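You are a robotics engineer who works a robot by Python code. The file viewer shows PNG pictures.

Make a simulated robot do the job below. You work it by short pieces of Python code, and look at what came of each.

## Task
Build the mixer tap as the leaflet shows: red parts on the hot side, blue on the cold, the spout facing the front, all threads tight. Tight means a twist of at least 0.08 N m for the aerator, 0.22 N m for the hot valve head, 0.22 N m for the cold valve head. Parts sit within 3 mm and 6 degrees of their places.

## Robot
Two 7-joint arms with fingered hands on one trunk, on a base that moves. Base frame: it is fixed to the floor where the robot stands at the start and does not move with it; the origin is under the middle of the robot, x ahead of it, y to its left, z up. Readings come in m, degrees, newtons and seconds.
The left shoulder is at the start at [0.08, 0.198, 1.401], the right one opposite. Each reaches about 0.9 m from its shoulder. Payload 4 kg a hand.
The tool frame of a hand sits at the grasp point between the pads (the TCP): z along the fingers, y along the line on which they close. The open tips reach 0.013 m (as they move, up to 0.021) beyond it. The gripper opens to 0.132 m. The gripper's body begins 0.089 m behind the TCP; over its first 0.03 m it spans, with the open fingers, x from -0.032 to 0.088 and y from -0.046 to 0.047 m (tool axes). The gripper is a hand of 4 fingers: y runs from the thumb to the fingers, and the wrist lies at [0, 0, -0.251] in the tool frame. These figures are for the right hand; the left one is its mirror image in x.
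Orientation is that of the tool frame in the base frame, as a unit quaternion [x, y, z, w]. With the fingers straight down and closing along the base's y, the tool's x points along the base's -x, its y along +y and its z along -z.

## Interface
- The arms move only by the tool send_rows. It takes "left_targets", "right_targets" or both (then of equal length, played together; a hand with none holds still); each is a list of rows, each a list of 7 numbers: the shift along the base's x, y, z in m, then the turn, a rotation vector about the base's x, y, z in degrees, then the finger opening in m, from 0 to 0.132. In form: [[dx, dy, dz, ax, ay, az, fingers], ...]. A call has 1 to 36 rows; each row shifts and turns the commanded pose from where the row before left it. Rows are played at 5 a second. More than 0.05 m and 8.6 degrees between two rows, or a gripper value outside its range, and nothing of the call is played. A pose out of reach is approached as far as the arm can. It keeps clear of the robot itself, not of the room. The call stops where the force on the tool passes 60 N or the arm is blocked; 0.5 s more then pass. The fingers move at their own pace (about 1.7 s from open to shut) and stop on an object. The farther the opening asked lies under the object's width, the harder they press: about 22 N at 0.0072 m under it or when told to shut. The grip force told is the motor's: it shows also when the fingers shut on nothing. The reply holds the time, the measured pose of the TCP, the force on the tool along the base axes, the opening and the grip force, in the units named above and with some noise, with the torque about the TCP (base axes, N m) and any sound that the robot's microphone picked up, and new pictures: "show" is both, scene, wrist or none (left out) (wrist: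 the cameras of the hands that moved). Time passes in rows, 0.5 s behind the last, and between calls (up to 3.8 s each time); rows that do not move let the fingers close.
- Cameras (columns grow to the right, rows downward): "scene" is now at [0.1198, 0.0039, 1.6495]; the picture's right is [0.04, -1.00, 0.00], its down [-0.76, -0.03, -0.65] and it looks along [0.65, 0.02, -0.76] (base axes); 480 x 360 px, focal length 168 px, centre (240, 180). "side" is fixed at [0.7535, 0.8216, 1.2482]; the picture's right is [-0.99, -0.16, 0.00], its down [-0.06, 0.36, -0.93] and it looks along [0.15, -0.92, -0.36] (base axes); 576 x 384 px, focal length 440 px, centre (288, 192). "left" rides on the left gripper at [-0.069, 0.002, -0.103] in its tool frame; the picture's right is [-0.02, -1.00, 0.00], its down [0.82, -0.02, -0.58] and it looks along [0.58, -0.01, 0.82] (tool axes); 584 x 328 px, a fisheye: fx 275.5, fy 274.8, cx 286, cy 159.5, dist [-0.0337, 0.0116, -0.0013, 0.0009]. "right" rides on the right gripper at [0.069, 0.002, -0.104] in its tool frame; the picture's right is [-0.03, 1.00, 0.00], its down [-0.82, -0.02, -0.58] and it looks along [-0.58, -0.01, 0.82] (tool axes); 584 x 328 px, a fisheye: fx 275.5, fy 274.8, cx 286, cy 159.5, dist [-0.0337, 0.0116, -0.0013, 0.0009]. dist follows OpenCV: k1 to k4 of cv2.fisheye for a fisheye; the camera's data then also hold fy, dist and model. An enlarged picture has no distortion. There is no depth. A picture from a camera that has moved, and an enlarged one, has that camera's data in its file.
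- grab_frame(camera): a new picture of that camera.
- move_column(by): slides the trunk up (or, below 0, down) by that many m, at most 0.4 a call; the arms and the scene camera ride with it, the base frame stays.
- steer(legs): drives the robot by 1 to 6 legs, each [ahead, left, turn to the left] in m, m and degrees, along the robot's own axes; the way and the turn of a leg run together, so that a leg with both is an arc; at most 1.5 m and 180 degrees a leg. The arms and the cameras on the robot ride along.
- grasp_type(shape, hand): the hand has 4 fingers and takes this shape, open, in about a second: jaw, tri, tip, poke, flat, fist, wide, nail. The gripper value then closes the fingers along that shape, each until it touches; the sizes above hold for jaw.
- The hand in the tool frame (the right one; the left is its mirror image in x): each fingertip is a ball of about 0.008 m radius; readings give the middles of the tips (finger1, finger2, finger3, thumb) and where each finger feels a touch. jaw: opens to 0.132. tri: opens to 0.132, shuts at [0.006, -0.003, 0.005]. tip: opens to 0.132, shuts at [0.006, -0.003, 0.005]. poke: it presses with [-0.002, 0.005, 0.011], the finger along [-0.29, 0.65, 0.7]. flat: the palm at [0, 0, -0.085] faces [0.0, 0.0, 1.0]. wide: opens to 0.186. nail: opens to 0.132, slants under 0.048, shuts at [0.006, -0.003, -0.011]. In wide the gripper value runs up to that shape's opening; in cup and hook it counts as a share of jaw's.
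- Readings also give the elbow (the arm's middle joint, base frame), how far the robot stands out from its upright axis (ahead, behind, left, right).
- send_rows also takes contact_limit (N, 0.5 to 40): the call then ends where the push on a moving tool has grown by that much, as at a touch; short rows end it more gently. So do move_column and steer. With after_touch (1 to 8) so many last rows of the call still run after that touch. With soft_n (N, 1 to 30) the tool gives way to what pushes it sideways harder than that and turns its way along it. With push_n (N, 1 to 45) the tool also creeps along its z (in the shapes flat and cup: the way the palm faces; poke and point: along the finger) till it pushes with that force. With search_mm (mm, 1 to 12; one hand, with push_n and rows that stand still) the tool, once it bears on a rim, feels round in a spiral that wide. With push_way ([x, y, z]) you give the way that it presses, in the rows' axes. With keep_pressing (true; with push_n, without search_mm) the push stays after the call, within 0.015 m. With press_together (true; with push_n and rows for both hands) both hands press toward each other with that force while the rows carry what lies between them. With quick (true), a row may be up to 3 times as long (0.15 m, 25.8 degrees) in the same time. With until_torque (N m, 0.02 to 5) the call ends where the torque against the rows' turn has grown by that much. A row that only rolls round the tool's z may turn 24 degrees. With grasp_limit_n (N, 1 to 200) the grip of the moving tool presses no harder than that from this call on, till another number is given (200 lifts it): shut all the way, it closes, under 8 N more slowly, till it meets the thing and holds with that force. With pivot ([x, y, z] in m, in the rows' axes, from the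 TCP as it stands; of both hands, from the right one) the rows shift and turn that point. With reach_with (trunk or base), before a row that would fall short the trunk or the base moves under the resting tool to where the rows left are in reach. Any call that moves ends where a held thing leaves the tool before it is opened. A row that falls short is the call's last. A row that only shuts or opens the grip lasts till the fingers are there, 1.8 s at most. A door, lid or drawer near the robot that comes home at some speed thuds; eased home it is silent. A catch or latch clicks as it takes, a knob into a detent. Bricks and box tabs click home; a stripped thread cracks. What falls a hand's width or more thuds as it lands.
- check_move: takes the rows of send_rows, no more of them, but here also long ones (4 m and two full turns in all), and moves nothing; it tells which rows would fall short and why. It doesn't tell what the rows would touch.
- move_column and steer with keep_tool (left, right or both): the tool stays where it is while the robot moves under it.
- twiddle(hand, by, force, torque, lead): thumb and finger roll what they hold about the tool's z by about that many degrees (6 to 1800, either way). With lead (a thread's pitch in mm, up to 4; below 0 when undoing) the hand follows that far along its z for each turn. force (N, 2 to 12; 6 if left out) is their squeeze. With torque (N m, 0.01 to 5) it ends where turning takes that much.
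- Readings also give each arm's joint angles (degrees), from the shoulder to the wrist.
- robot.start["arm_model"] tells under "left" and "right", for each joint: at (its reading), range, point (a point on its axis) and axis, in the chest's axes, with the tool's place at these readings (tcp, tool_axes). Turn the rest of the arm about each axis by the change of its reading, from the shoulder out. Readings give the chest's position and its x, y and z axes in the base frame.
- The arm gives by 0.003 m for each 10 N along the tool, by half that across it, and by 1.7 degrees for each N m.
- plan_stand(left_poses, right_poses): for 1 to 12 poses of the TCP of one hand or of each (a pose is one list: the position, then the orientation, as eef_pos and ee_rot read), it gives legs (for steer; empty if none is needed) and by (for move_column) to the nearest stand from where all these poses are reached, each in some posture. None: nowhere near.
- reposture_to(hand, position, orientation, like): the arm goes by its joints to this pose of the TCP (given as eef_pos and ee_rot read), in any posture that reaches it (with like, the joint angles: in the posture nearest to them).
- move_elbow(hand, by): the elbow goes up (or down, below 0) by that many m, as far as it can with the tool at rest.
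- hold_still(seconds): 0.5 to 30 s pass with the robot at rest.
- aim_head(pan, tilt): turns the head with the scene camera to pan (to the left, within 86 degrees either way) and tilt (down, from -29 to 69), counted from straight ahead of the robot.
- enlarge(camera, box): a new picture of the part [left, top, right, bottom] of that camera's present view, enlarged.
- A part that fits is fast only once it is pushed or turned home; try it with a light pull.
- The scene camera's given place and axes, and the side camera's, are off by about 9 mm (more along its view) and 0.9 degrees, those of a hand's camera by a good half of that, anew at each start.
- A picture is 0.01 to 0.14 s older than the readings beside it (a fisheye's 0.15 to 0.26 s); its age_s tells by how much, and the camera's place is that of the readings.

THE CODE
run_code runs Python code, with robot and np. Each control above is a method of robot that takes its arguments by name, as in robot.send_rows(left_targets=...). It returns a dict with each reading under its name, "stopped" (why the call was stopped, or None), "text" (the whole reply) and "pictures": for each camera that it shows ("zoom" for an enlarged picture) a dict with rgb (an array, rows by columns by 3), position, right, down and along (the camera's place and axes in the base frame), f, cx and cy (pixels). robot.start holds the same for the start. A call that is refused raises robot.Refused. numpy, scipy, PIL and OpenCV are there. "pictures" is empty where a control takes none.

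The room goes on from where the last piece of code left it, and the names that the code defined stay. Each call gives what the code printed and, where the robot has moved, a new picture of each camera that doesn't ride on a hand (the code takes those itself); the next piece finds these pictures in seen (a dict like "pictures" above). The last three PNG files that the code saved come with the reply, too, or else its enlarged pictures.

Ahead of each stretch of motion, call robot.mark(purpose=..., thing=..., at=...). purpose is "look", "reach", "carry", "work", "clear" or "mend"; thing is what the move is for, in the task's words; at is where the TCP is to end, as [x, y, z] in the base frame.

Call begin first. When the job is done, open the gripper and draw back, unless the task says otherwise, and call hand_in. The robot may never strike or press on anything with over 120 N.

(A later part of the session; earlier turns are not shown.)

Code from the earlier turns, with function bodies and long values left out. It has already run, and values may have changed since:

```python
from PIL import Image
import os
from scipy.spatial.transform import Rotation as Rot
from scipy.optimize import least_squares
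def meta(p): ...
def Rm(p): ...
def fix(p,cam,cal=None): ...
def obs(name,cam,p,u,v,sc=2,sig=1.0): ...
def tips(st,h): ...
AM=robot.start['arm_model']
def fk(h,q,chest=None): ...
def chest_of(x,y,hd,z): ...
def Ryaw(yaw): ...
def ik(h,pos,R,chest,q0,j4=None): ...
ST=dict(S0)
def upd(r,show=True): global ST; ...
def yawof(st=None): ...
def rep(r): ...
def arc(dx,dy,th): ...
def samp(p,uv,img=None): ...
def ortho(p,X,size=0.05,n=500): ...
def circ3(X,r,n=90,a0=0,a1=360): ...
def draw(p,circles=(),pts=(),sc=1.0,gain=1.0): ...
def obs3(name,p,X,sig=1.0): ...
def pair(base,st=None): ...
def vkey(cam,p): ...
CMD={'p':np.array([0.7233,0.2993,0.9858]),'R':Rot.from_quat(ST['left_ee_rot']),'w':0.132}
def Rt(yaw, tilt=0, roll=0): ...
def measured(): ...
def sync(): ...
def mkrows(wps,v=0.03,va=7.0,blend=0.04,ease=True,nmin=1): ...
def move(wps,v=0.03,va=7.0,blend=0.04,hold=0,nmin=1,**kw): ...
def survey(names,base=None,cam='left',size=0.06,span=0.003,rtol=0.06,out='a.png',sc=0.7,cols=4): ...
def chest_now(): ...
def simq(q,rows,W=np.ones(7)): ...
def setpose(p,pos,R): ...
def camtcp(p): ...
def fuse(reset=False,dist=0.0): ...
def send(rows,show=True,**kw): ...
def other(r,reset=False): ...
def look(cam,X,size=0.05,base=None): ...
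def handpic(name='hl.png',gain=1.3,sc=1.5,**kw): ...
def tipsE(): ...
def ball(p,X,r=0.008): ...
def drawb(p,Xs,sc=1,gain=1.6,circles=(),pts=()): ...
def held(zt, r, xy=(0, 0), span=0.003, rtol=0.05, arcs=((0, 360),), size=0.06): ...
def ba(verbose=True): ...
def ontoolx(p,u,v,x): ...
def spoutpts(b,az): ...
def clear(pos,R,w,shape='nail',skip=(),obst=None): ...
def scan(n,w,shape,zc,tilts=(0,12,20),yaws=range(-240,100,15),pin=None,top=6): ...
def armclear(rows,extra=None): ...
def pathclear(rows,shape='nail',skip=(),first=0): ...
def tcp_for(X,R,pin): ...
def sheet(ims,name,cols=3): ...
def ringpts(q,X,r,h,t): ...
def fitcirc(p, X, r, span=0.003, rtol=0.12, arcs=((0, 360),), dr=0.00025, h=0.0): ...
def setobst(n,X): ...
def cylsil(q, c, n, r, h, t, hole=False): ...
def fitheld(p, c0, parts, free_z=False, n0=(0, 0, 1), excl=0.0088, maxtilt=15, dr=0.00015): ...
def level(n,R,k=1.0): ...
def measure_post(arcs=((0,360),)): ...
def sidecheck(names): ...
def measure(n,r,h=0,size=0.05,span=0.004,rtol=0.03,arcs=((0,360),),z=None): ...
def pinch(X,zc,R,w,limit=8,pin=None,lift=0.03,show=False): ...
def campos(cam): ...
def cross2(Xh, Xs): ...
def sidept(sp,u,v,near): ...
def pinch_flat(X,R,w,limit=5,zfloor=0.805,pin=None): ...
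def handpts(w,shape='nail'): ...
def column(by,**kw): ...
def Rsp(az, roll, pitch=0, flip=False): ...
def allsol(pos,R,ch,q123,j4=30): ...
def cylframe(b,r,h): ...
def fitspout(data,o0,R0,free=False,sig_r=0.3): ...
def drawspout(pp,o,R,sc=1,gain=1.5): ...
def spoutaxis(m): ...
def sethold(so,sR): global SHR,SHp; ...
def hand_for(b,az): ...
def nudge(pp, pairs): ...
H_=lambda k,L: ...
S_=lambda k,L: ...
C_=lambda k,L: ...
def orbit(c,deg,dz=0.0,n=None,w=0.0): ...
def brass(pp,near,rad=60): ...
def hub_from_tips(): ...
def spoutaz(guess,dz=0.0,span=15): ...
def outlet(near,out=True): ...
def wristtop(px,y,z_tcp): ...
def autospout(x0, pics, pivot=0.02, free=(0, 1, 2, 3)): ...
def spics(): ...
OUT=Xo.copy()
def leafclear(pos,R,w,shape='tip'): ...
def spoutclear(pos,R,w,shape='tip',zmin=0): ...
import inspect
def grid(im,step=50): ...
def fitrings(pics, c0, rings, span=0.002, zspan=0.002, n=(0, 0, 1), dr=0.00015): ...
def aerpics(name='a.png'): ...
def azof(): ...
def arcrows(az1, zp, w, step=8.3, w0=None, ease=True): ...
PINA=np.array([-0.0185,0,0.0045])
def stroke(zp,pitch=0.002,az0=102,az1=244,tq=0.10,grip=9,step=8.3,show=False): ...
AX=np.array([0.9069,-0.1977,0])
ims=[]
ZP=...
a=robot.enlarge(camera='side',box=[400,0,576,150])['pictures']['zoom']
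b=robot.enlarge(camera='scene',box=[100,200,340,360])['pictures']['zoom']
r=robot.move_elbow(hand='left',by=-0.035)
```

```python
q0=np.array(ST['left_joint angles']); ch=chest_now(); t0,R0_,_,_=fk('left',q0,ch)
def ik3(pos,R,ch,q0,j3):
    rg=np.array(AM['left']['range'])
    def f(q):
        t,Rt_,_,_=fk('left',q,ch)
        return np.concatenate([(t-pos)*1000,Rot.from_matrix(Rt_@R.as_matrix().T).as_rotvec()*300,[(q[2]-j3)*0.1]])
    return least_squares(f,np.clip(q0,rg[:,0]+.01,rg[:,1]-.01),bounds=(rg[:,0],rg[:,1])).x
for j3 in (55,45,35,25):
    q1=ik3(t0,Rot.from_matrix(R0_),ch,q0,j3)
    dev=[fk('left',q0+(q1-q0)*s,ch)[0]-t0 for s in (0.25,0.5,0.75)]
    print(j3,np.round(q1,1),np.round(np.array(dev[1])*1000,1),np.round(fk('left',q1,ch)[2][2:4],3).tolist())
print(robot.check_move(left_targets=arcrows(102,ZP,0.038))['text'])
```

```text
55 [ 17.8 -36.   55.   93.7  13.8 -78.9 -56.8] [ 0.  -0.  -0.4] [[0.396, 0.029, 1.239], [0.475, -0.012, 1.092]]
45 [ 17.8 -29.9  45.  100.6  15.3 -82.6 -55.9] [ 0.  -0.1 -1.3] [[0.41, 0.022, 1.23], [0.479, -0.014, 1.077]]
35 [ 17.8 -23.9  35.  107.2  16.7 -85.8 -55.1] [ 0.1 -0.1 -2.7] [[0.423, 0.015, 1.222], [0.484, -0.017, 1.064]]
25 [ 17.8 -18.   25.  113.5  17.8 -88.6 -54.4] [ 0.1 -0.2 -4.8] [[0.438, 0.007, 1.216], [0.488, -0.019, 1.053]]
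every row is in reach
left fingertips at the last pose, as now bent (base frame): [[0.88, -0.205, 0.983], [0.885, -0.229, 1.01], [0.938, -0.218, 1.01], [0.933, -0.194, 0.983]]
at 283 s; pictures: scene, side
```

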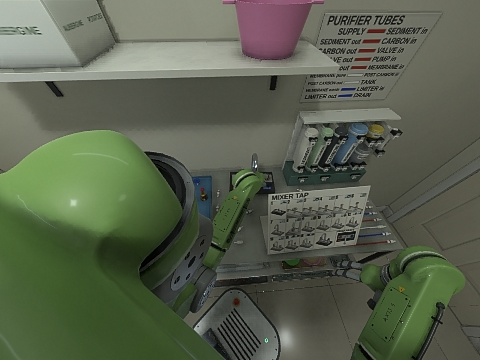

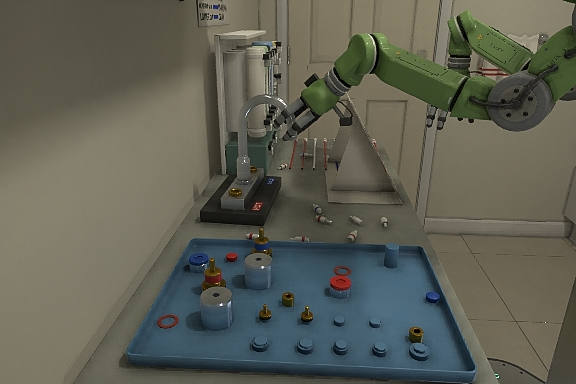

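```python
robot.mark(purpose='work',thing='aerator',at=[0.911,-0.189,1.002])
print(CMD['p']+CMD['R'].apply(PINA),ZP)
ZP=0.9846
r=send([[0,0,0,0,0,0,0.012]],grasp_limit_n=9)
r=send(arcrows(238,ZP+0.0003,0.012),until_torque=0.10); ZP+=0.0003
q0=np.array(ST['left_joint angles']); ch=chest_now(); t0,R0_,_,_=fk('left',q0,ch)
for j3 in (50,45,40):
    q1=ik3(t0,Rot.from_matrix(R0_),ch,q0,j3)
    dev=[fk('left',q0+(q1-q0)*s,ch)[0]-t0 for s in (0.25,0.5,0.75)]
    print(j3,np.round(q1,1),np.round(np.array(dev[1])*1000,1),np.round(fk('left',q1,ch)[2][2:4],3).tolist())
aerpics();
```

```text
[ 0.9075 -0.1977  0.9863] 0.9851000000000002
t 284.2 stop None pos [0.9166, -0.2006, 1.0012] yaw 163.4 z [ 0.696 -0.205 -0.688] F [1.9, -0.4, 0.7] T [-0.03, -0.02, -0.02] w 0.0228 gf 9.0
   q [17.8, -43.3, 66.9, 84.9, 11.7, -73.7, -57.9] elbow [0.4725, -0.0091, 1.1125] chest z 1.3752
    left_mean force: [0.41, -0.2, -0.2] | left_touch: [[-0.0195, 0.013, 0.0038], -, -, [-0.0188, -0.0142, 0.0035]] | left joints allow a turn about the tool's z of: [110.0, -10.0] | the left upper arm leant on something, up to 7 N | stops so far: 2
   meas-cmd mm [ 0.6 -0.7 -1.5] deg [-0.1 -0.1  0. ] est [ 0.9168 -0.2008  1.0021]
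t 285.2 stop stopped in row 3 (right hand): the arm was blocked; the commanded pose is now the measured one pos [0.917, -0.1997, 1.0028] yaw 165.9 z [ 0.711 -0.172 -0.682] F [1.0, -0.7, -0.6] T [-0.01, 0.01, 0.01] w 0.0201 gf 9.1
   q [16.1, -43.0, 66.8, 84.6, 8.0, -74.1, -53.2] elbow [0.4751, -0.0092, 1.1114] chest z 1.3752
    left_touch: [[-0.0206, 0.0132, 0.0042], -, -, [-0.019, -0.0131, 0.0042]] | left joints allow a turn about the tool's z of: [120.0, -10.0] | the left upper arm leant on something, up to 78 N | hardest press of base, trunk or arm so far: 60 N | stops so far: 3 | stopped in row 3 (right hand): the arm was blocked; the commanded pose is now the measured one
   meas-cmd mm [  5.6 -10.1   1.3] deg [  0.2   0.  -71.7] est [ 0.9175 -0.1999  1.0028]
50 [ 16.1 -32.7  50.   96.7  11.  -80.9 -52.1] [ 0.  -0.  -0.7] [[0.405, 0.027, 1.234], [0.479, -0.014, 1.084]]
45 [ 16.1 -29.7  45.  100.1  11.7 -82.7 -51.8] [ 0.1 -0.  -1.2] [[0.411, 0.024, 1.229], [0.481, -0.015, 1.077]]
40 [ 16.1 -26.7  40.  103.4  12.4 -84.3 -51.5] [ 0.1 -0.  -1.9] [[0.418, 0.02, 1.225], [0.483, -0.016, 1.07]]
at 285 s; hardest press of base, trunk or arm so far: 60 N; pictures: scene, side, a.png
```

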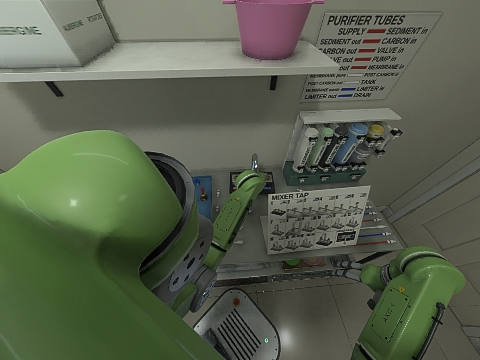

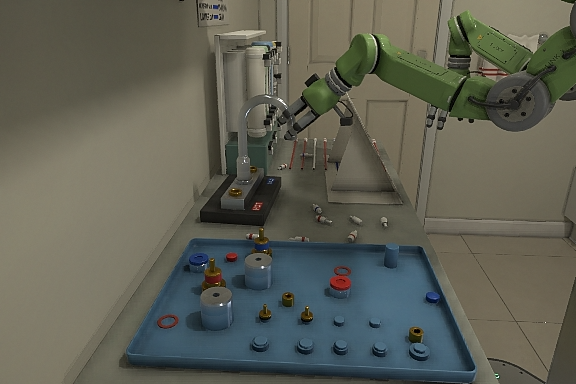

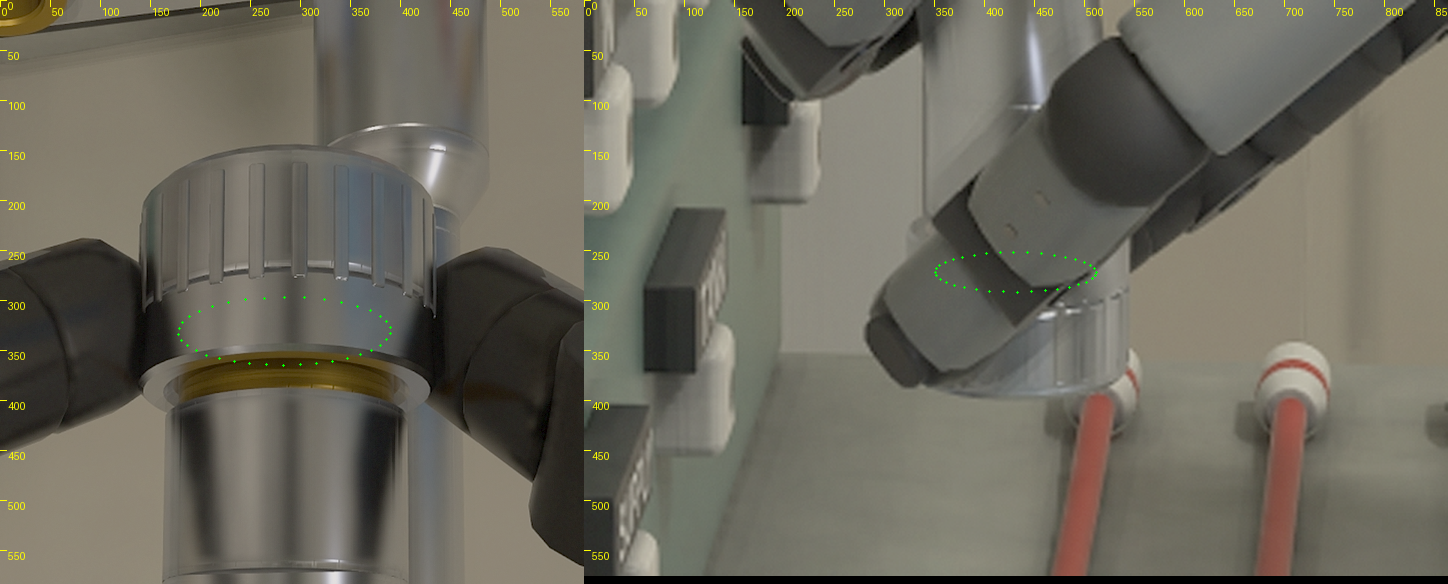

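```python
robot.mark(purpose='mend',thing='aerator',at=[float(x) for x in CMD['p']])
r=send([[0,0,0,0,0,0,0.042]])
q0=np.array(ST['left_joint angles']); ch=chest_now(); t0,R0_,_,_=fk('left',q0,ch)
q1=ik3(t0,Rot.from_matrix(R0_),ch,q0,40); print(q1)
```

```text
t 286.6 stop None pos [0.917, -0.1992, 1.0029] yaw 165.9 z [ 0.711 -0.172 -0.682] F [-0.4, 0.4, -0.1] T [-0.02, 0.01, -0.01] w 0.0406 gf 0.1
   q [16.2, -43.0, 66.8, 84.7, 8.1, -74.1, -53.3] elbow [0.4732, -0.0101, 1.1133] chest z 1.3752
    left_mean force: [0.03, -0.15, -0.37] | left joints allow a turn about the tool's z of: [120.0, -10.0] | the left upper arm leant on something, up to 12 N | hardest press of base, trunk or arm so far: 60 N | stops so far: 3
   meas-cmd mm [-0.   0.5  0.1] deg [-0.  0.  0.] est [ 0.9175 -0.1996  1.0029]
[ 16.2001 -26.6383  40.     103.5308  12.5471 -84.3557 -51.5341]
at 287 s; hardest press of base, trunk or arm so far: 60 N; pictures: scene, side
```

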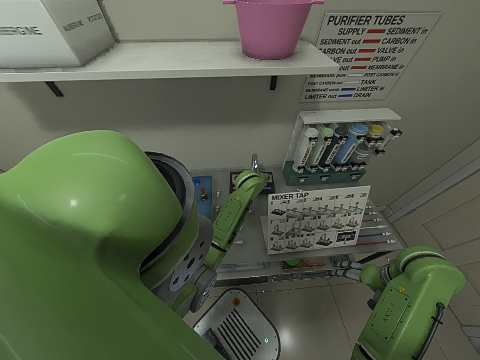

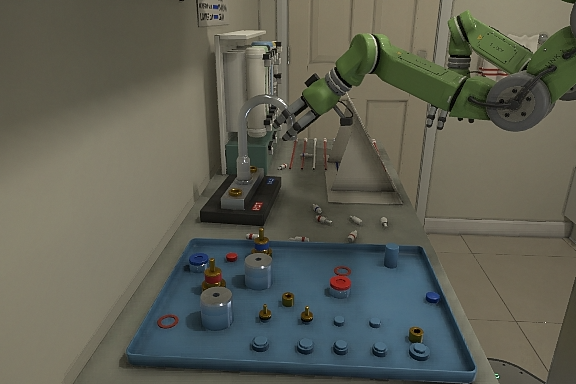

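```python
try:
    r=robot.reposture_to(hand='left',position=[float(x) for x in CMD['p']],orientation=[float(x) for x in CMD['R'].as_quat()],like=[float(x) for x in q1])
    other(r,True)
except robot.Refused as e: print('REFUSED',e)
```

```text
t 288.1 stop None pos [0.918, -0.1989, 1.0015] yaw 165.9 z [ 0.711 -0.172 -0.682] F [0.3, -0.4, 0.9] T [0.05, -0.01, 0.03] w 0.0406 gf 0.0
   q [16.3, -42.5, 66.2, 85.6, 8.7, -75.2, -53.3] elbow [0.4706, -0.0103, 1.1081] chest z 1.3715
    the left upper arm leant on something, up to 8 N | hardest press of base, trunk or arm so far: 60 N | stops so far: 3
   meas-cmd mm [ 0.7  0.8 -1.2] est [ 0.9182 -0.1989  1.0017]
at 288 s; hardest press of base, trunk or arm so far: 60 N; pictures: scene, side
```

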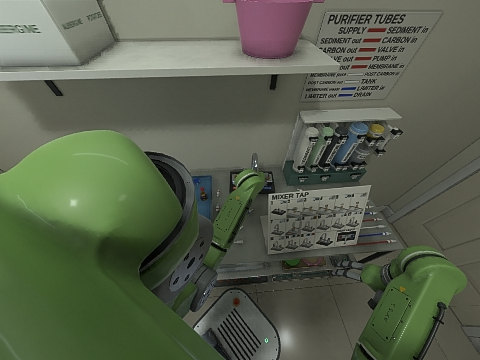

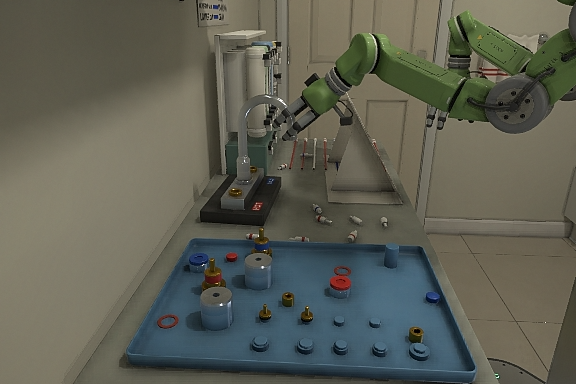

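```python
def drumfwd(q):
    # how far ahead of the chest origin the rear of the joint-3 drum stands (robot axes), and its place to the left
    ch=chest_now(); P2=fk('left',np.array(q),ch)[2][2]; A=np.array(ST['chest axes']); d=P2-np.array(ST['chest position']); return A[0]@d, A[1]@d, d[2]
print('contact poses',np.round(drumfwd([17.8,-43.4,67,85,11.8,-73.8,-58]),4),np.round(drumfwd([16.1,-43.0,66.8,84.6,8,-74,-53]),4),np.round(drumfwd(ST['left_joint angles']),4))
def tryplan(tilt,dzc=0,back=0,j3=66):
    x,y,hd=ST['robot x, y, heading']; ch=chest_of(x-back*np.cos(np.radians(hd)),y-back*np.sin(np.radians(hd)),hd,ST['chest position'][2]+dzc); out=[]
    q=np.array(ST['left_joint angles'])
    for az in list(range(165,99,-13))+list(range(165,246,13)):
        if az==165: q=np.array(ST['left_joint angles'])
        R=Rt(az,tilt); pos=tcp_for(AX+[0,0,0.986],R,PINA); q=ik3(pos,R,ch,q,j3)
        out.append((az,q[0],q[1],q[3],q[5],drumfwd(q)[0]*1000,spoutclear(pos,R,0.038,zmin=1.03)*1000,spoutclear(pos,R,0.012,zmin=1.03)*1000,leafclear(pos,R,0.038)*1000))
    out=np.array(sorted(out)); print('tilt',tilt,'dz',dzc,'back',back); print(np.round(out.T).astype(int))
np.set_printoptions(linewidth=200)
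tryplan(47); tryplan(38); tryplan(38,0.05); tryplan(32,0.05); tryplan(47,0,0.04)
```

```text
contact poses [-0.0328  0.1617 -0.1219] [-0.0329  0.1652 -0.1227] [-0.0318  0.1651 -0.1237]
tilt 47 dz 0 back 0
[[ 100  113  126  139  152  165  165  178  191  204  217  230  243]
 [  44   42   38   32   25   17   17   10    5    1    0    0    1]
 [ -20  -28  -35  -40  -43  -42  -42  -39  -33  -26  -18   -9    1]
 [  60   70   78   83   86   85   85   82   76   68   57   45   30]
 [-114 -102  -90  -80  -74  -75  -75  -82  -93 -105 -117 -128 -137]
 [  36   19    2  -14  -26  -31  -31  -27  -15    3   26   51   81]
 [   5   10   13   16   17   17   17   18   18   17   17   15   12]
 [   2    3    4    4    5    6    6    6    7    6    5    4    4]
 [  87   83   82   72   54   39   39   29   13   14   23   37   50]]
tilt 38 dz 0 back 0
[[ 100  113  126  139  152  165  165  178  191  204  217  230  243]
 [  40   38   34   30   24   18   18   13    9    6    4    4    4]
 [ -17  -24  -29  -33  -35  -34  -34  -32  -28  -22  -16   -8   -1]
 [  61   69   76   80   82   82   82   79   74   68   59   49   37]
 [-119 -110 -101  -94  -91  -91  -91  -96 -103 -112 -121 -131 -139]
 [  39   24   10   -2  -10  -13  -13   -9    0   14   32   53   75]
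 [  -4    4   12   16   19   20   20   20   21   20   18   14    9]
 [  -6    0    5    7    8    8    8    9    9    9    8    6    4]
 [  84   84   84   71   56   48   48   26   11   12   21   34   53]]
tilt 38 dz 0.05 back 0
[[ 100  113  126  139  152  165  165  178  191  204  217  230  243]
 [  40   38   34   30   24   18   18   13    9    6    4    4    4]
 [ -19  -26  -31  -35  -37  -37  -37  -34  -30  -24  -17  -10   -1]
 [  54   62   69   73   75   75   75   72   67   60   52   41   28]
 [-109  -99  -90  -83  -79  -79  -79  -84  -92 -102 -111 -120 -126]
 [  35   20    6   -7  -15  -18  -18  -15   -5    9   28   49   74]
 [  -4    4   12   16   19   20   20   20   21   20   18   14    9]
 [  -6    0    5    7    8    8    8    9    9    9    8    6    4]
 [  84   84   84   71   56   48   48   26   11   12   21   34   53]]
tilt 32 dz 0.05 back 0
[[ 100  113  126  139  152  165  165  178  191  204  217  230  243]
 [  36   35   32   28   24   19   19   15   11    9    7    7    7]
 [ -17  -23  -27  -30  -32  -31  -31  -29  -26  -21  -16   -9   -3]
 [  54   61   67   70   72   72   72   70   65   60   52   44   33]
 [-112 -104  -97  -92  -89  -89  -89  -93  -99 -106 -114 -121 -127]
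 [  37   24   12    3   -3   -5   -5   -3    5   17   32   50   70]
 [ -11   -2    7   14   19   22   22   22   23   22   18   11    3]
 [ -12   -5    2    8   10   10   10   11   11   11   10    6   -1]
 [  83   85   84   72   61   49   49   26   13   13   22   36   55]]
tilt 47 dz 0 back 0.04
[[ 100  113  126  139  152  165  165  178  191  204  217  230  243]
 [  40   38   34   29   22   15   15    9    4    1    0    0    1]
 [ -13  -21  -28  -33  -35  -34  -34  -31  -25  -17   -9    2   15]
 [  51   62   70   75   78   77   77   73   66   57   45   29    6]
 [-108  -97  -86  -78  -73  -75  -75  -82  -92 -103 -113 -122 -126]
 [  47   29   12   -3  -12  -14  -14   -7    7   27   52   82  122]
 [   5   10   13   16   17   17   17   18   18   17   17   15   12]
 [   2    3    4    4    5    6    6    6    7    6    5    4    4]
 [  87   83   82   72   54   39   39   29   13   14   23   37   50]]
at 288 s; hardest press of base, trunk or arm so far: 60 N; pictures: none, as the robot has not moved
```

```python
TILT=39
src=inspect.getsource(arcrows).replace(',47)',',TILT)')
exec(src)
R=Rt(azof(),TILT); G=tcp_for(AX+[0,0,0.9848],R,PINA)
robot.mark(purpose='mend',thing='aerator',at=[float(x) for x in G])
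rows=mkrows([(G,R,0.040)],va=2.5,nmin=4); print(np.round(simq(ST['left_joint angles'],rows),1))
r=send(rows); print(np.round(drumfwd(ST['left_joint angles']),4))
```

```text
[[ 16.4 -42.1  66.8  85.    9.6 -76.7 -53.1]
 [ 16.6 -41.3  68.1  83.6  11.5 -79.8 -52.5]
 [ 16.9 -40.2  69.5  81.8  13.7 -83.4 -51.8]
 [ 17.2 -39.2  70.7  80.1  15.6 -86.4 -51.1]
 [ 17.3 -38.7  71.2  79.3  16.4 -87.8 -50.7]]
t 289.3 stop None pos [0.9184, -0.2, 1.0024] yaw 166.3 z [ 0.611 -0.147 -0.778] F [0.3, -0.1, -0.2] T [-0.01, -0.01, 0.0] w 0.0391 gf 0.1
   q [17.3, -38.6, 71.2, 79.1, 16.4, -87.7, -50.7] elbow [0.4981, -0.0244, 1.1193] chest z 1.3715
    left joints allow a turn about the tool's z of: [120.0, -80.0] | hardest press of base, trunk or arm so far: 60 N | stops so far: 3
   meas-cmd mm [0.4 0.5 1.9] deg [ 0.  -0.   0.1] est [ 0.9183 -0.2001  1.0009]
[-0.0229  0.1658 -0.1311]
at 289 s; hardest press of base, trunk or arm so far: 60 N; pictures: scene, side
```

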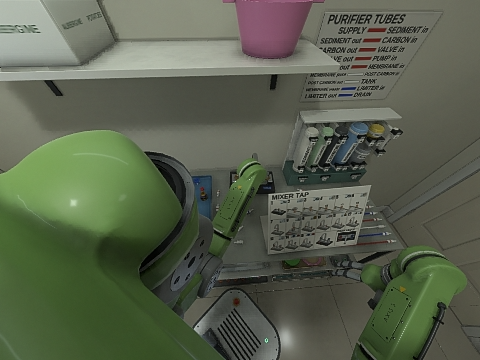

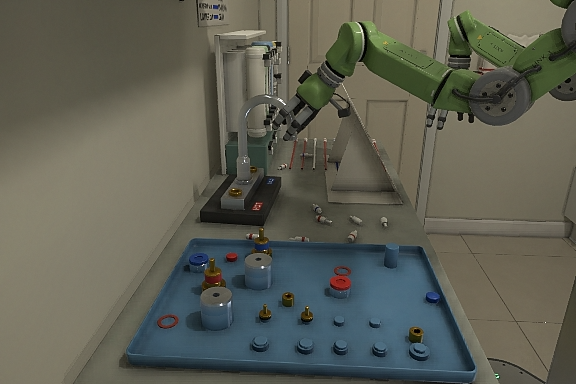

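```python
_send0=send
def drumcheck(rows):
    d=np.array([drumfwd(q) for q in simq(ST['left_joint angles'],rows)]); return d[:,0].min()
def send(rows,show=True,**kw):
    m=drumcheck(rows)
    if m<-0.0275: raise RuntimeError('upper arm too far back %.4f'%m)
    r=_send0(rows,show,**kw)
    if 'leant' in r['text'] and not show: print('LEANT',[l for l in r['text'].split('\n') if 'leant' in l])
    return r
robot.mark(purpose='work',thing='aerator',at=[0.912,-0.187,1.001])
ZP=0.9850
rows=arcrows(240,ZP+0.0003,0.012); print(drumcheck(rows)); armclear(rows)
r=send([[0,0,0,0,0,0,0.012]],grasp_limit_n=9,show=False)
r=send(arcrows(240,ZP+0.0003,0.012),until_torque=0.10); ZP+=0.0003
print('next swing',drumcheck(arcrows(116,ZP,0.038)))
aerpics();
```

```text
-0.02278093948614317
arm clear spout 0.157 leaflet 0.060 q end [   3.   -4.   70.   36.   10. -136.   53.]
t 293.5 stop None pos [0.912, -0.1896, 1.0004] yaw -120.0 z [ 0.321  0.546 -0.774] F [1.6, 3.5, 2.2] T [0.03, -0.03, -0.02] w 0.0203 gf 8.4
   q [3.2, -4.5, 70.9, 35.4, 10.1, -135.0, 52.0] elbow [0.6024, -0.1198, 1.1694] chest z 1.3726
    left_touch: [[-0.0194, 0.0123, 0.0049], -, -, [-0.0177, -0.013, 0.0062]] | left joints allow a turn about the tool's z of: [230.0, -120.0] | hardest press of base, trunk or arm so far: 60 N | stops so far: 3
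   meas-cmd mm [-0.6 -1.4  0.3] deg [ 0.1 -0.4 -0.1] est [ 0.9125 -0.1881  1.0005]
next swing -0.027605670049782923
at 293 s; hardest press of base, trunk or arm so far: 60 N; pictures: scene, side, a.png
```

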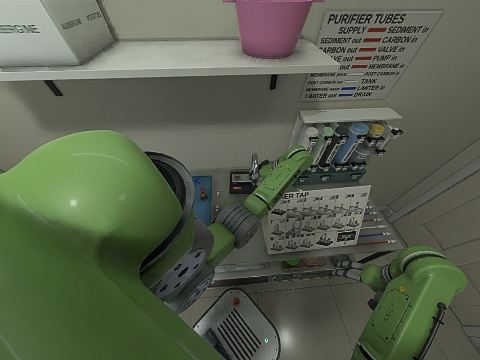

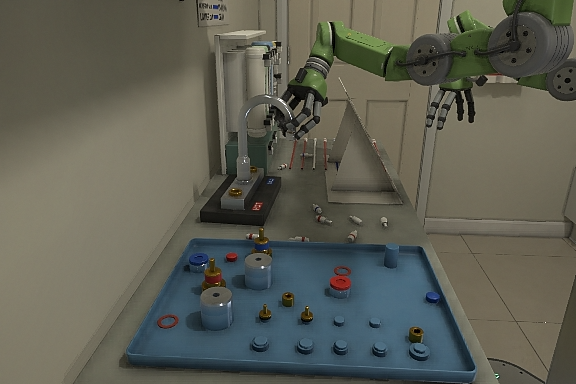

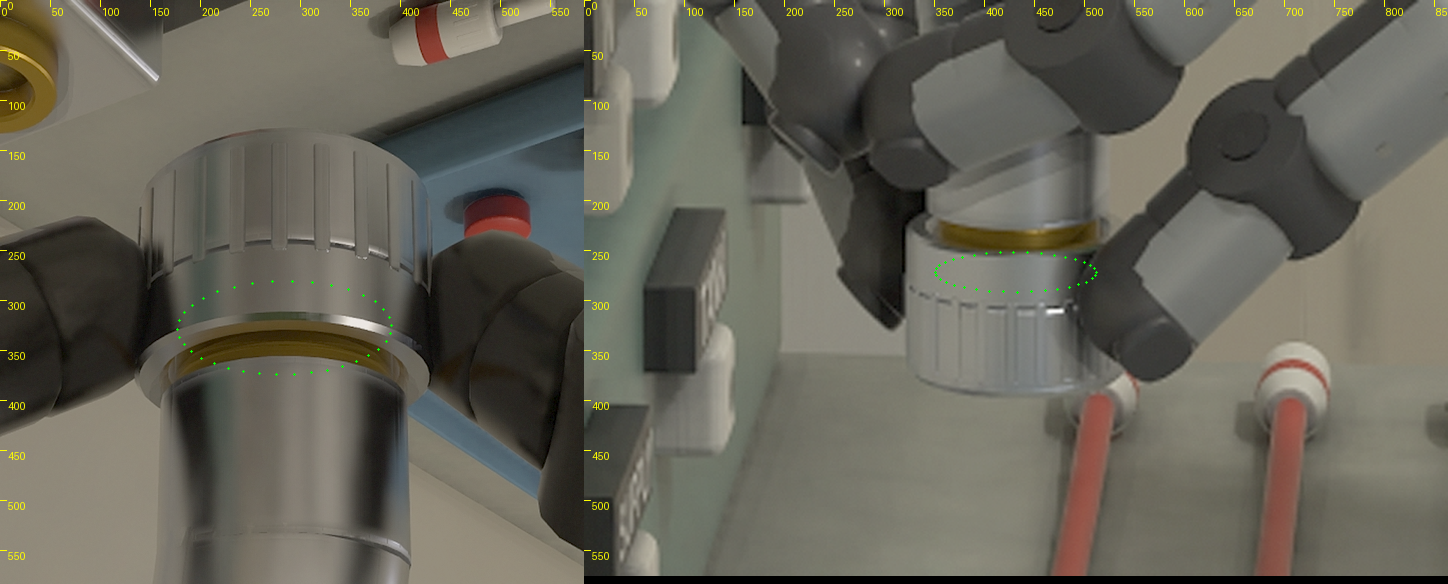

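```python
def tiltat(az): return 29+ (12*((az-170)/56)**2 if az<170 else 10*((az-170)/70)**2)
exec('''def arcrows(az1,zp,w,step=8.0,ease=True):
    az0=azof(); z0=(CMD['p']+CMD['R'].apply(PINA))[2]; n=int(np.ceil(abs(az1-az0)/step+(1.2 if ease else 0)))
    vel=np.ones(n)
    if ease: vel[0]=vel[-1]=0.45
    s=np.cumsum(vel)/vel.sum(); rows=[]; p0,R0=CMD['p'],CMD['R']; e0=(CMD['p']+CMD['R'].apply(PINA)-AX)*[1,1,0]
    t0=np.degrees(np.arccos(-CMD['R'].apply([0,0,1])[2]))-tiltat(az0)
    for t in s:
        az=az0+(az1-az0)*t; R=Rt(az,tiltat(az)+t0*(1-t)); p=tcp_for(AX+[0,0,z0+(zp-z0)*t]+e0*(1-t),R,PINA)
        rows.append([float(x) for x in list(p-p0)+list(np.degrees((R*R0.inv()).as_rotvec()))+[w]]); p0,R0=p,R
    return rows''')
AX=np.array([0.9071,-0.1973,0])
for az in range(114,245,10):
    R=Rt(az,tiltat(az)); pos=tcp_for(AX+[0,0,0.987],R,PINA)
    print(az,round(tiltat(az)),'%.0f %.0f leaf %.0f'%(spoutclear(pos,R,0.038,zmin=1.03)*1000,spoutclear(pos,R,0.012,zmin=1.03)*1000,leafclear(pos,R,0.038)*1000),end=' | ')
rows=arcrows(116,ZP,0.038); print(); print(drumcheck(rows),np.linalg.norm(np.array(rows)[:,3:6],axis=1).max()); armclear(rows);
```

```text
114 41 8 2 leaf 83 | 124 37 10 4 leaf 85 | 134 34 13 6 leaf 78 | 144 32 17 9 leaf 68 | 154 30 20 11 leaf 63 | 164 29 23 12 leaf 52 | 174 29 23 12 leaf 34 | 184 29 23 12 leaf 20 | 194 30 23 12 leaf 14 | 204 31 21 11 leaf 14 | 214 33 18 9 leaf 19 | 224 35 15 7 leaf 28 | 234 37 12 5 leaf 40 | 244 40 9 3 leaf 55 | 
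-0.006210753878113392 8.258921215804087
arm clear spout 0.153 leaflet 0.060 q end [  39.  -28.   67.   73.   68. -104. -109.]
at 293 s; hardest press of base, trunk or arm so far: 60 N; pictures: none, as the robot has not moved
```

```python
def stroke(zp,pitch=0.0015,az0=118,az1=240,tq=0.10,grip=9,step=8.0,show=False):
    r=send([[0,0,0,0,0,0,0.038]]+arcrows(az0,zp,0.038),show=show)
    if r['stopped'] or 'leant' in r['text']: rep(r); r['stopped']=r['stopped'] or 'leant'; return r
    r=send([[0,0,0,0,0,0,0.012]],show=show,grasp_limit_n=grip); print('grip F',ST['left_force'],'T',ST['left_torque'],'gf',ST['left_grip_force'])
    r=send(arcrows(az1,zp+pitch*(az1-az0)/360,0.012,step),until_torque=tq)
    return r
ims=[]
for k in range(2):
    r=stroke(ZP); ZP+=0.0005
    ims.append(grid(draw(look('side',OUT+[0,0,-0.002],0.06),[(OUT,0.0097)],[],1.0,1.5)))
    if r['stopped'] or 'leant' in r['text'] or ST['left_torque'][2]<-0.07: break
sheet(ims,'a.png',3)
```

```text
grip F [2.4, 0.4, -0.2] T [0.0, -0.05, -0.03] gf 8.8
t 305.1 stop None pos [0.9117, -0.1863, 1.0009] yaw -119.8 z [ 0.315  0.547 -0.776] F [2.1, -1.7, 0.5] T [-0.04, -0.05, 0.0] w 0.0201 gf 8.5
   q [3.5, -4.9, 72.9, 33.0, 9.9, -134.0, 51.9] elbow [0.6017, -0.1219, 1.1728] chest z 1.3715
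    left_touch: [[-0.019, 0.0144, 0.0039], -, -, [-0.0183, -0.0127, 0.0062]] | left joints allow a turn about the tool's z of: [230.0, -120.0] | hardest press of base, trunk or arm so far: 60 N | stops so far: 3
   meas-cmd mm [-0.8  0.2 -0.3] deg [ 0.  -0.2  0.2] est [ 0.9127 -0.1873  1.0009]
grip F [0.7, -0.4, 0.4] T [-0.04, 0.0, -0.01] gf 9.0
t 314.7 stop None pos [0.9117, -0.1878, 1.0009] yaw -120.5 z [ 0.314  0.545 -0.778] F [2.0, 0.2, 3.2] T [-0.03, 0.0, -0.13] w 0.0185 gf 8.8
   q [3.5, -5.0, 74.4, 31.4, 9.9, -134.0, 51.6] elbow [0.6011, -0.1181, 1.1766] chest z 1.3667
    left_touch: [[-0.0189, 0.0141, 0.0037], -, -, [-0.0172, -0.0117, 0.0054]] | left joints allow a turn about the tool's z of: [230.0, -120.0] | hardest press of base, trunk or arm so far: 60 N | stops so far: 3
   meas-cmd mm [-0.8 -0.3 -0.5] deg [ 0.1  0.3 -0.1] est [ 0.9127 -0.1874  1.0013]
at 315 s; hardest press of base, trunk or arm so far: 60 N; pictures: scene, side, a.png
```

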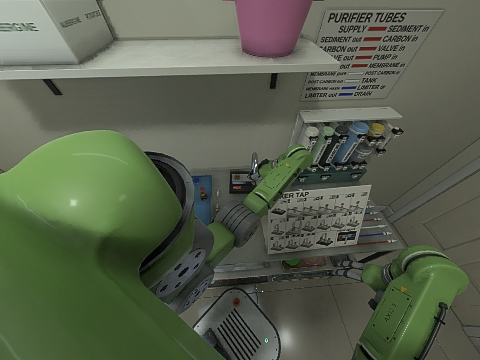

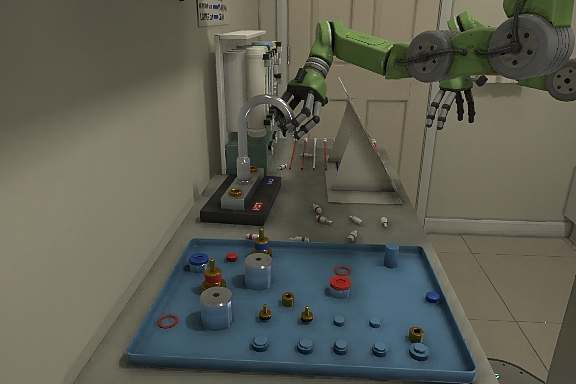

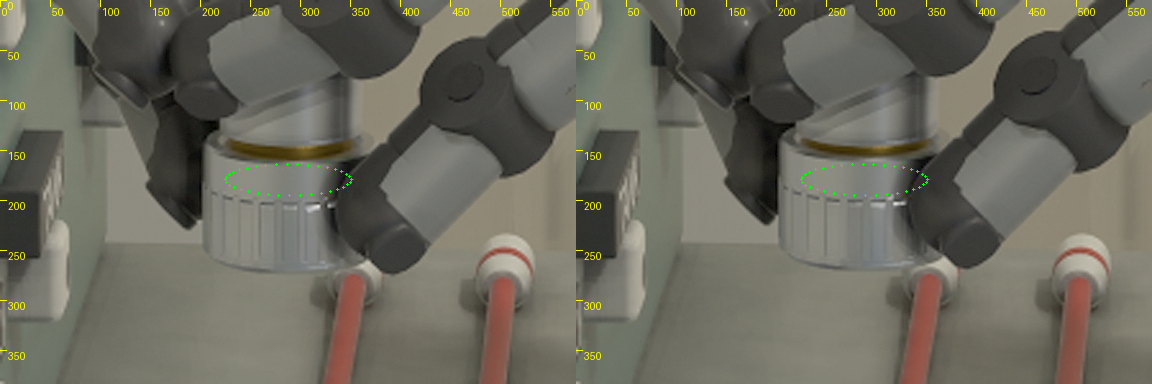

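```python
g=robot.grab_frame(camera='left'); print([k for k in g.keys()]); print(g['text'][:600])
Ts=[]
for k in range(3):
    g=robot.hold_still(seconds=0.5); Ts.append(list(g['left_torque'])+list(g['left_force'])); upd(g,False)
Ts=np.array(Ts); print(Ts); rr=CMD['p']-AX; m=Ts.mean(0); print('about axis',m[2]+rr[0]*m[4]-rr[1]*m[3]); print(ST['left_fingertips'],ST['left_touch'])
aerpics();
```

```text
['stopped', 'text', 'taken', 'pictures']
taken
[[-0.01 -0.01 -0.09 -0.2  -0.5   1.7 ]
 [-0.02 -0.02 -0.06  1.2  -0.4   2.8 ]
 [-0.04 -0.03 -0.06  1.3  -1.1   2.7 ]]
about axis -0.08135214969511446
[[-0.0178, 0.0206, 0.005], [0.0184, 0.0068, 0.0005], [0.0171, -0.0059, 0.0009], [-0.0178, -0.017, 0.0051]] [[-0.0192, 0.014, 0.0046], None, None, [-0.018, -0.0111, 0.0057]]
at 316 s; hardest press of base, trunk or arm so far: 60 N; pictures: scene, side, a.png
```

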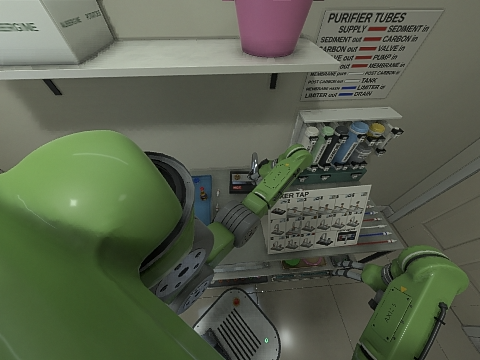

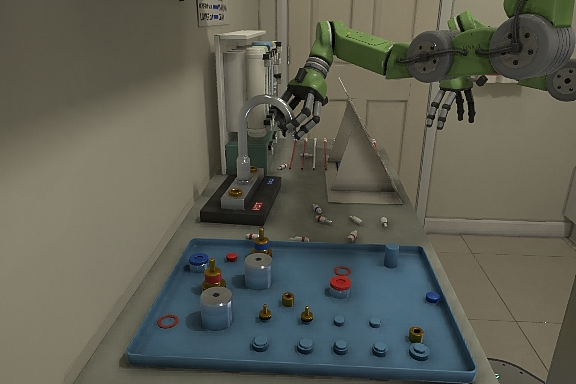

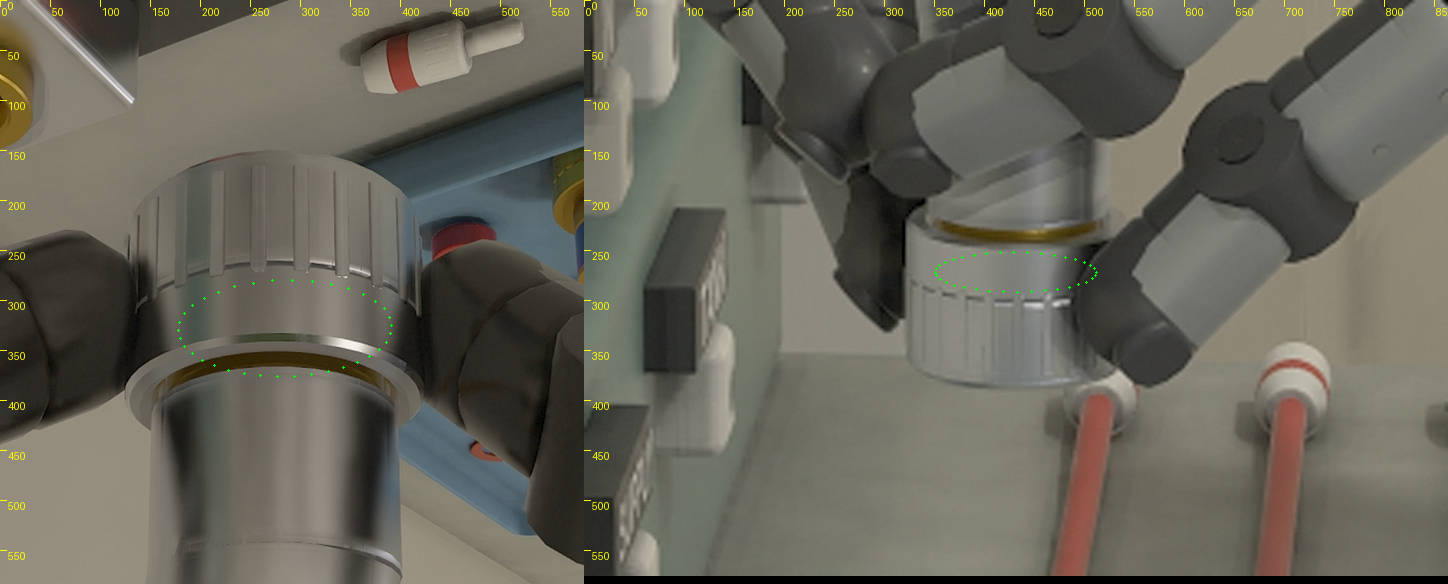

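```python
ZP=0.9860
robot.mark(purpose='work',thing='aerator',at=[0.912,-0.2,1.0])
r=send([[0,0,0,0,0,0,0.038]]+arcrows(126,ZP,0.038))
if not r['stopped']:
    r=send([[0,0,0,0,0,0,0.012]],grasp_limit_n=15)
    r=send(arcrows(176,ZP,0.012,2.5),until_torque=0.13)
    rr=CMD['p']-AX; F=ST['left_force']; print('az',azof(),'about axis',ST['left_torque'][2]+rr[0]*F[1]-rr[1]*F[0])
    aerpics();
```

```text
t 320.9 stop None pos [0.9143, -0.2065, 1.001] yaw 125.8 z [ 0.35  -0.48  -0.805] F [-0.8, 0.9, -0.3] T [-0.02, -0.01, 0.0] w 0.0396 gf 0.0
   q [33.6, -32.2, 73.8, 70.0, 54.9, -100.6, -98.2] elbow [0.5338, -0.0286, 1.1229] chest z 1.3687
    left joints allow a turn about the tool's z of: [80.0, -140.0] | hardest press of base, trunk or arm so far: 60 N | stops so far: 3
   meas-cmd mm [0.4 0.3 0.2] deg [ 0. -0.  0.] est [ 0.9144 -0.2071  1.0006]
t 322.6 stop None pos [0.9133, -0.2075, 0.9996] yaw 126.0 z [ 0.351 -0.479 -0.805] F [1.0, -0.9, -0.8] T [-0.06, -0.05, 0.02] w 0.0207 gf 14.6
   q [33.6, -32.4, 73.8, 70.1, 54.7, -100.5, -98.1] elbow [0.532, -0.0255, 1.1237] chest z 1.3687
    left_mean force: [0.25, -0.21, -0.02] | left_touch: [[-0.0181, 0.0129, 0.0037], -, -, [-0.0174, -0.0137, 0.0038]] | left joints allow a turn about the tool's z of: [80.0, -130.0] | hardest press of base, trunk or arm so far: 60 N | stops so far: 3
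   meas-cmd mm [-0.6 -0.6 -1.3] deg [0.  0.  0.2] est [ 0.9142 -0.2072  1.0004]
t 326.2 stop stopped in row 10 (left hand): the torque grew by the amount asked; the commanded pose is now the measured one pos [0.9174, -0.2057, 0.9972] yaw 144.9 z [ 0.426 -0.307 -0.851] F [-1.3, -0.9, 0.0] T [-0.03, -0.02, -0.04] w 0.0193 gf 15.2
   q [26.4, -33.9, 76.4, 70.1, 39.3, -98.7, -75.0] elbow [0.5292, -0.0343, 1.1298] chest z 1.3687
    left_touch: [[-0.0183, 0.0131, 0.0044], -, -, [-0.0171, -0.013, 0.0036]] | left joints allow a turn about the tool's z of: [100.0, -130.0] | hardest press of base, trunk or arm so far: 60 N | stops so far: 3 | stopped in row 10 (left hand): the torque grew by the amount asked; the commanded pose is now the measured one
   meas-cmd mm [-3.  -7.2 -1.5] deg [ -1.2  -2.3 -31.2] est [ 0.918  -0.2055  0.9975]
az 144.14696415854954 about axis -0.06044608299704067
at 326 s; hardest press of base, trunk or arm so far: 60 N; pictures: scene, side, a.png
```

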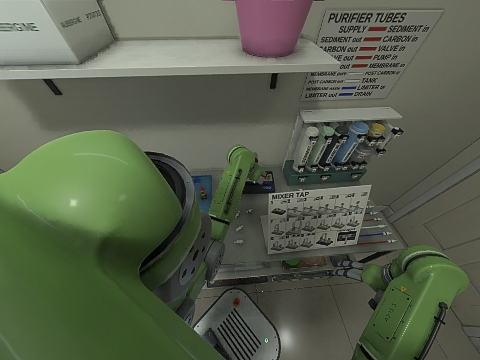

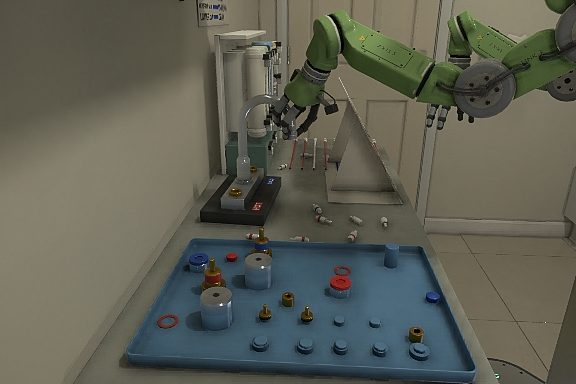

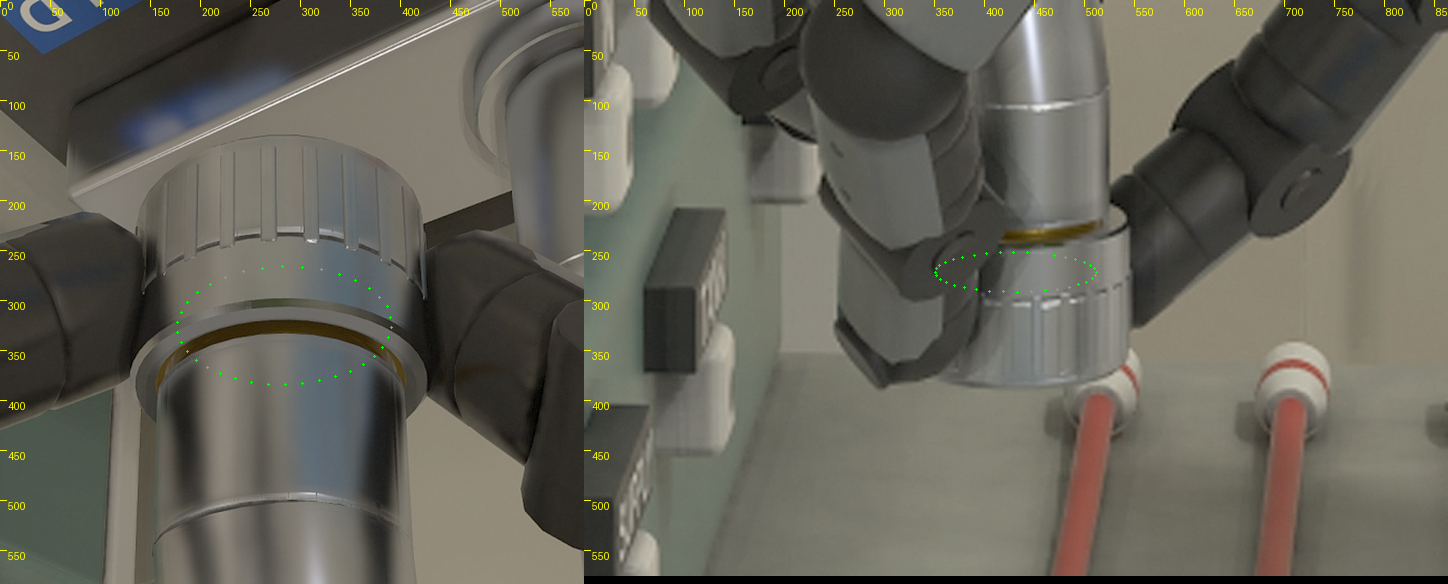

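```python
def axtorque(c,n=3,w=None):
    out=[]
    for k in range(n):
        if k: upd(robot.hold_still(seconds=0.5),False)
        rr=CMD['p']-c; F=ST['left_force']; out.append(ST['left_torque'][2]+rr[0]*F[1]-rr[1]*F[0])
    print('torque about axis',np.round(out,3),'mean %.3f'%np.mean(out)); return np.mean(out)
r=send(orbit(AX,9,n=5,w=0.012),until_torque=0.12)
axtorque(AX)
```

```text
t 327.9 stop stopped in row 5 (left hand): the torque grew by the amount asked; the commanded pose is now the measured one pos [0.9186, -0.2041, 0.9976] yaw 151.2 z [ 0.454 -0.258 -0.853] F [0.7, -0.4, -0.4] T [0.02, 0.0, -0.15] w 0.0191 gf 15.3
   q [24.3, -34.7, 76.8, 70.5, 34.5, -97.7, -67.8] elbow [0.5263, -0.0338, 1.1291] chest z 1.3687
    left_touch: [[-0.0174, 0.0132, 0.0054], -, -, [-0.0178, -0.013, 0.0044]] | left joints allow a turn about the tool's z of: [110.0, -130.0] | hardest press of base, trunk or arm so far: 60 N | stops so far: 3 | stopped in row 5 (left hand): the torque grew by the amount asked; the commanded pose is now the measured one
   meas-cmd mm [-0.3 -0.6  0.1] deg [ 0.   0.1 -2.7] est [ 0.9188 -0.2043  0.9976]
torque about axis [-0.15  -0.172 -0.143] mean -0.155
at 329 s; hardest press of base, trunk or arm so far: 60 N; pictures: scene, side
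```

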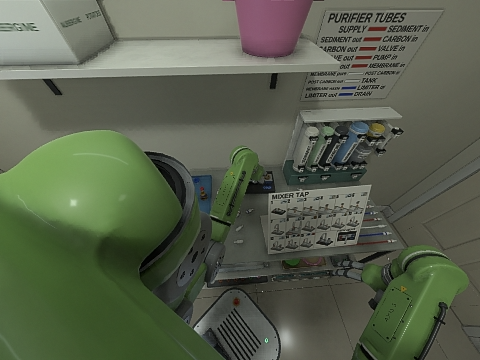

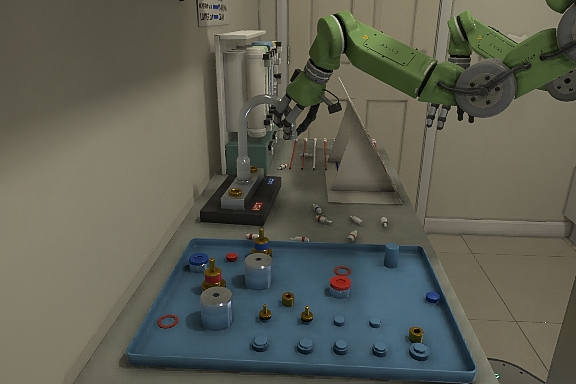

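```python
ims=[]
for box in ([262,212,322,257],[310,208,370,253],[262,188,322,233],[310,185,370,230]):
    a=robot.enlarge(camera='scene',box=box)['pictures']['zoom']; ims.append(Image.fromarray(a['rgb']).resize((900,675),Image.LANCZOS))
sheet(ims,'a.png',2)
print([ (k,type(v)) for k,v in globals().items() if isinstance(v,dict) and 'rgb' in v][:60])
print(os.listdir('.'))
```

```text
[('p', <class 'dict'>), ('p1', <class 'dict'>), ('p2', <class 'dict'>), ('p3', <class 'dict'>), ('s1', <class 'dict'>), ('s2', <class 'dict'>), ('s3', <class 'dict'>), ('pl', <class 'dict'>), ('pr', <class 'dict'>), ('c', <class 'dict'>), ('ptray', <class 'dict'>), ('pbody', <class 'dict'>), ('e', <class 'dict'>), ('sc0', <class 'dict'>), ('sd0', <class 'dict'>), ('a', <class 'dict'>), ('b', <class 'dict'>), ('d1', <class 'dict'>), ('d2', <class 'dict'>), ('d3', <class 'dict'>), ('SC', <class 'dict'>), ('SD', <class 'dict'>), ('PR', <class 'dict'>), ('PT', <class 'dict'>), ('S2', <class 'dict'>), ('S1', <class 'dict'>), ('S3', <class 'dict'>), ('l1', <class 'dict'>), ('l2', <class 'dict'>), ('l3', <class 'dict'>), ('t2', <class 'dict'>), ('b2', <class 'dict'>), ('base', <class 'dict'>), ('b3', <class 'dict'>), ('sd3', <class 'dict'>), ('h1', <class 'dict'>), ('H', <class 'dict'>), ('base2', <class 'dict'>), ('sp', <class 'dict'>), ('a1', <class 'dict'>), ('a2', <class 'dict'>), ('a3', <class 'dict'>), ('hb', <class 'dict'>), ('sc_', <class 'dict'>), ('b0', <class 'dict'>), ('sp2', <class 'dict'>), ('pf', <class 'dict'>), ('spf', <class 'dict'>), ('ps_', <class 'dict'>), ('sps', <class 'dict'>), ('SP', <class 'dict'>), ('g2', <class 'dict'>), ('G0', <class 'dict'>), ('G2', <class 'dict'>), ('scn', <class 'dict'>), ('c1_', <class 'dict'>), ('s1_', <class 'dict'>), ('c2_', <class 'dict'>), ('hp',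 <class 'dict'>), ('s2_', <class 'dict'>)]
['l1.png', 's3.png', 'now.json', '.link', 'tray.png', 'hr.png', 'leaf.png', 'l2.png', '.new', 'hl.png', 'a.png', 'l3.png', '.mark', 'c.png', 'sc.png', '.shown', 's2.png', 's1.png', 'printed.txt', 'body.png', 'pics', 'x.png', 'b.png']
at 329 s; hardest press of base, trunk or arm so far: 60 N; pictures: a.png
```

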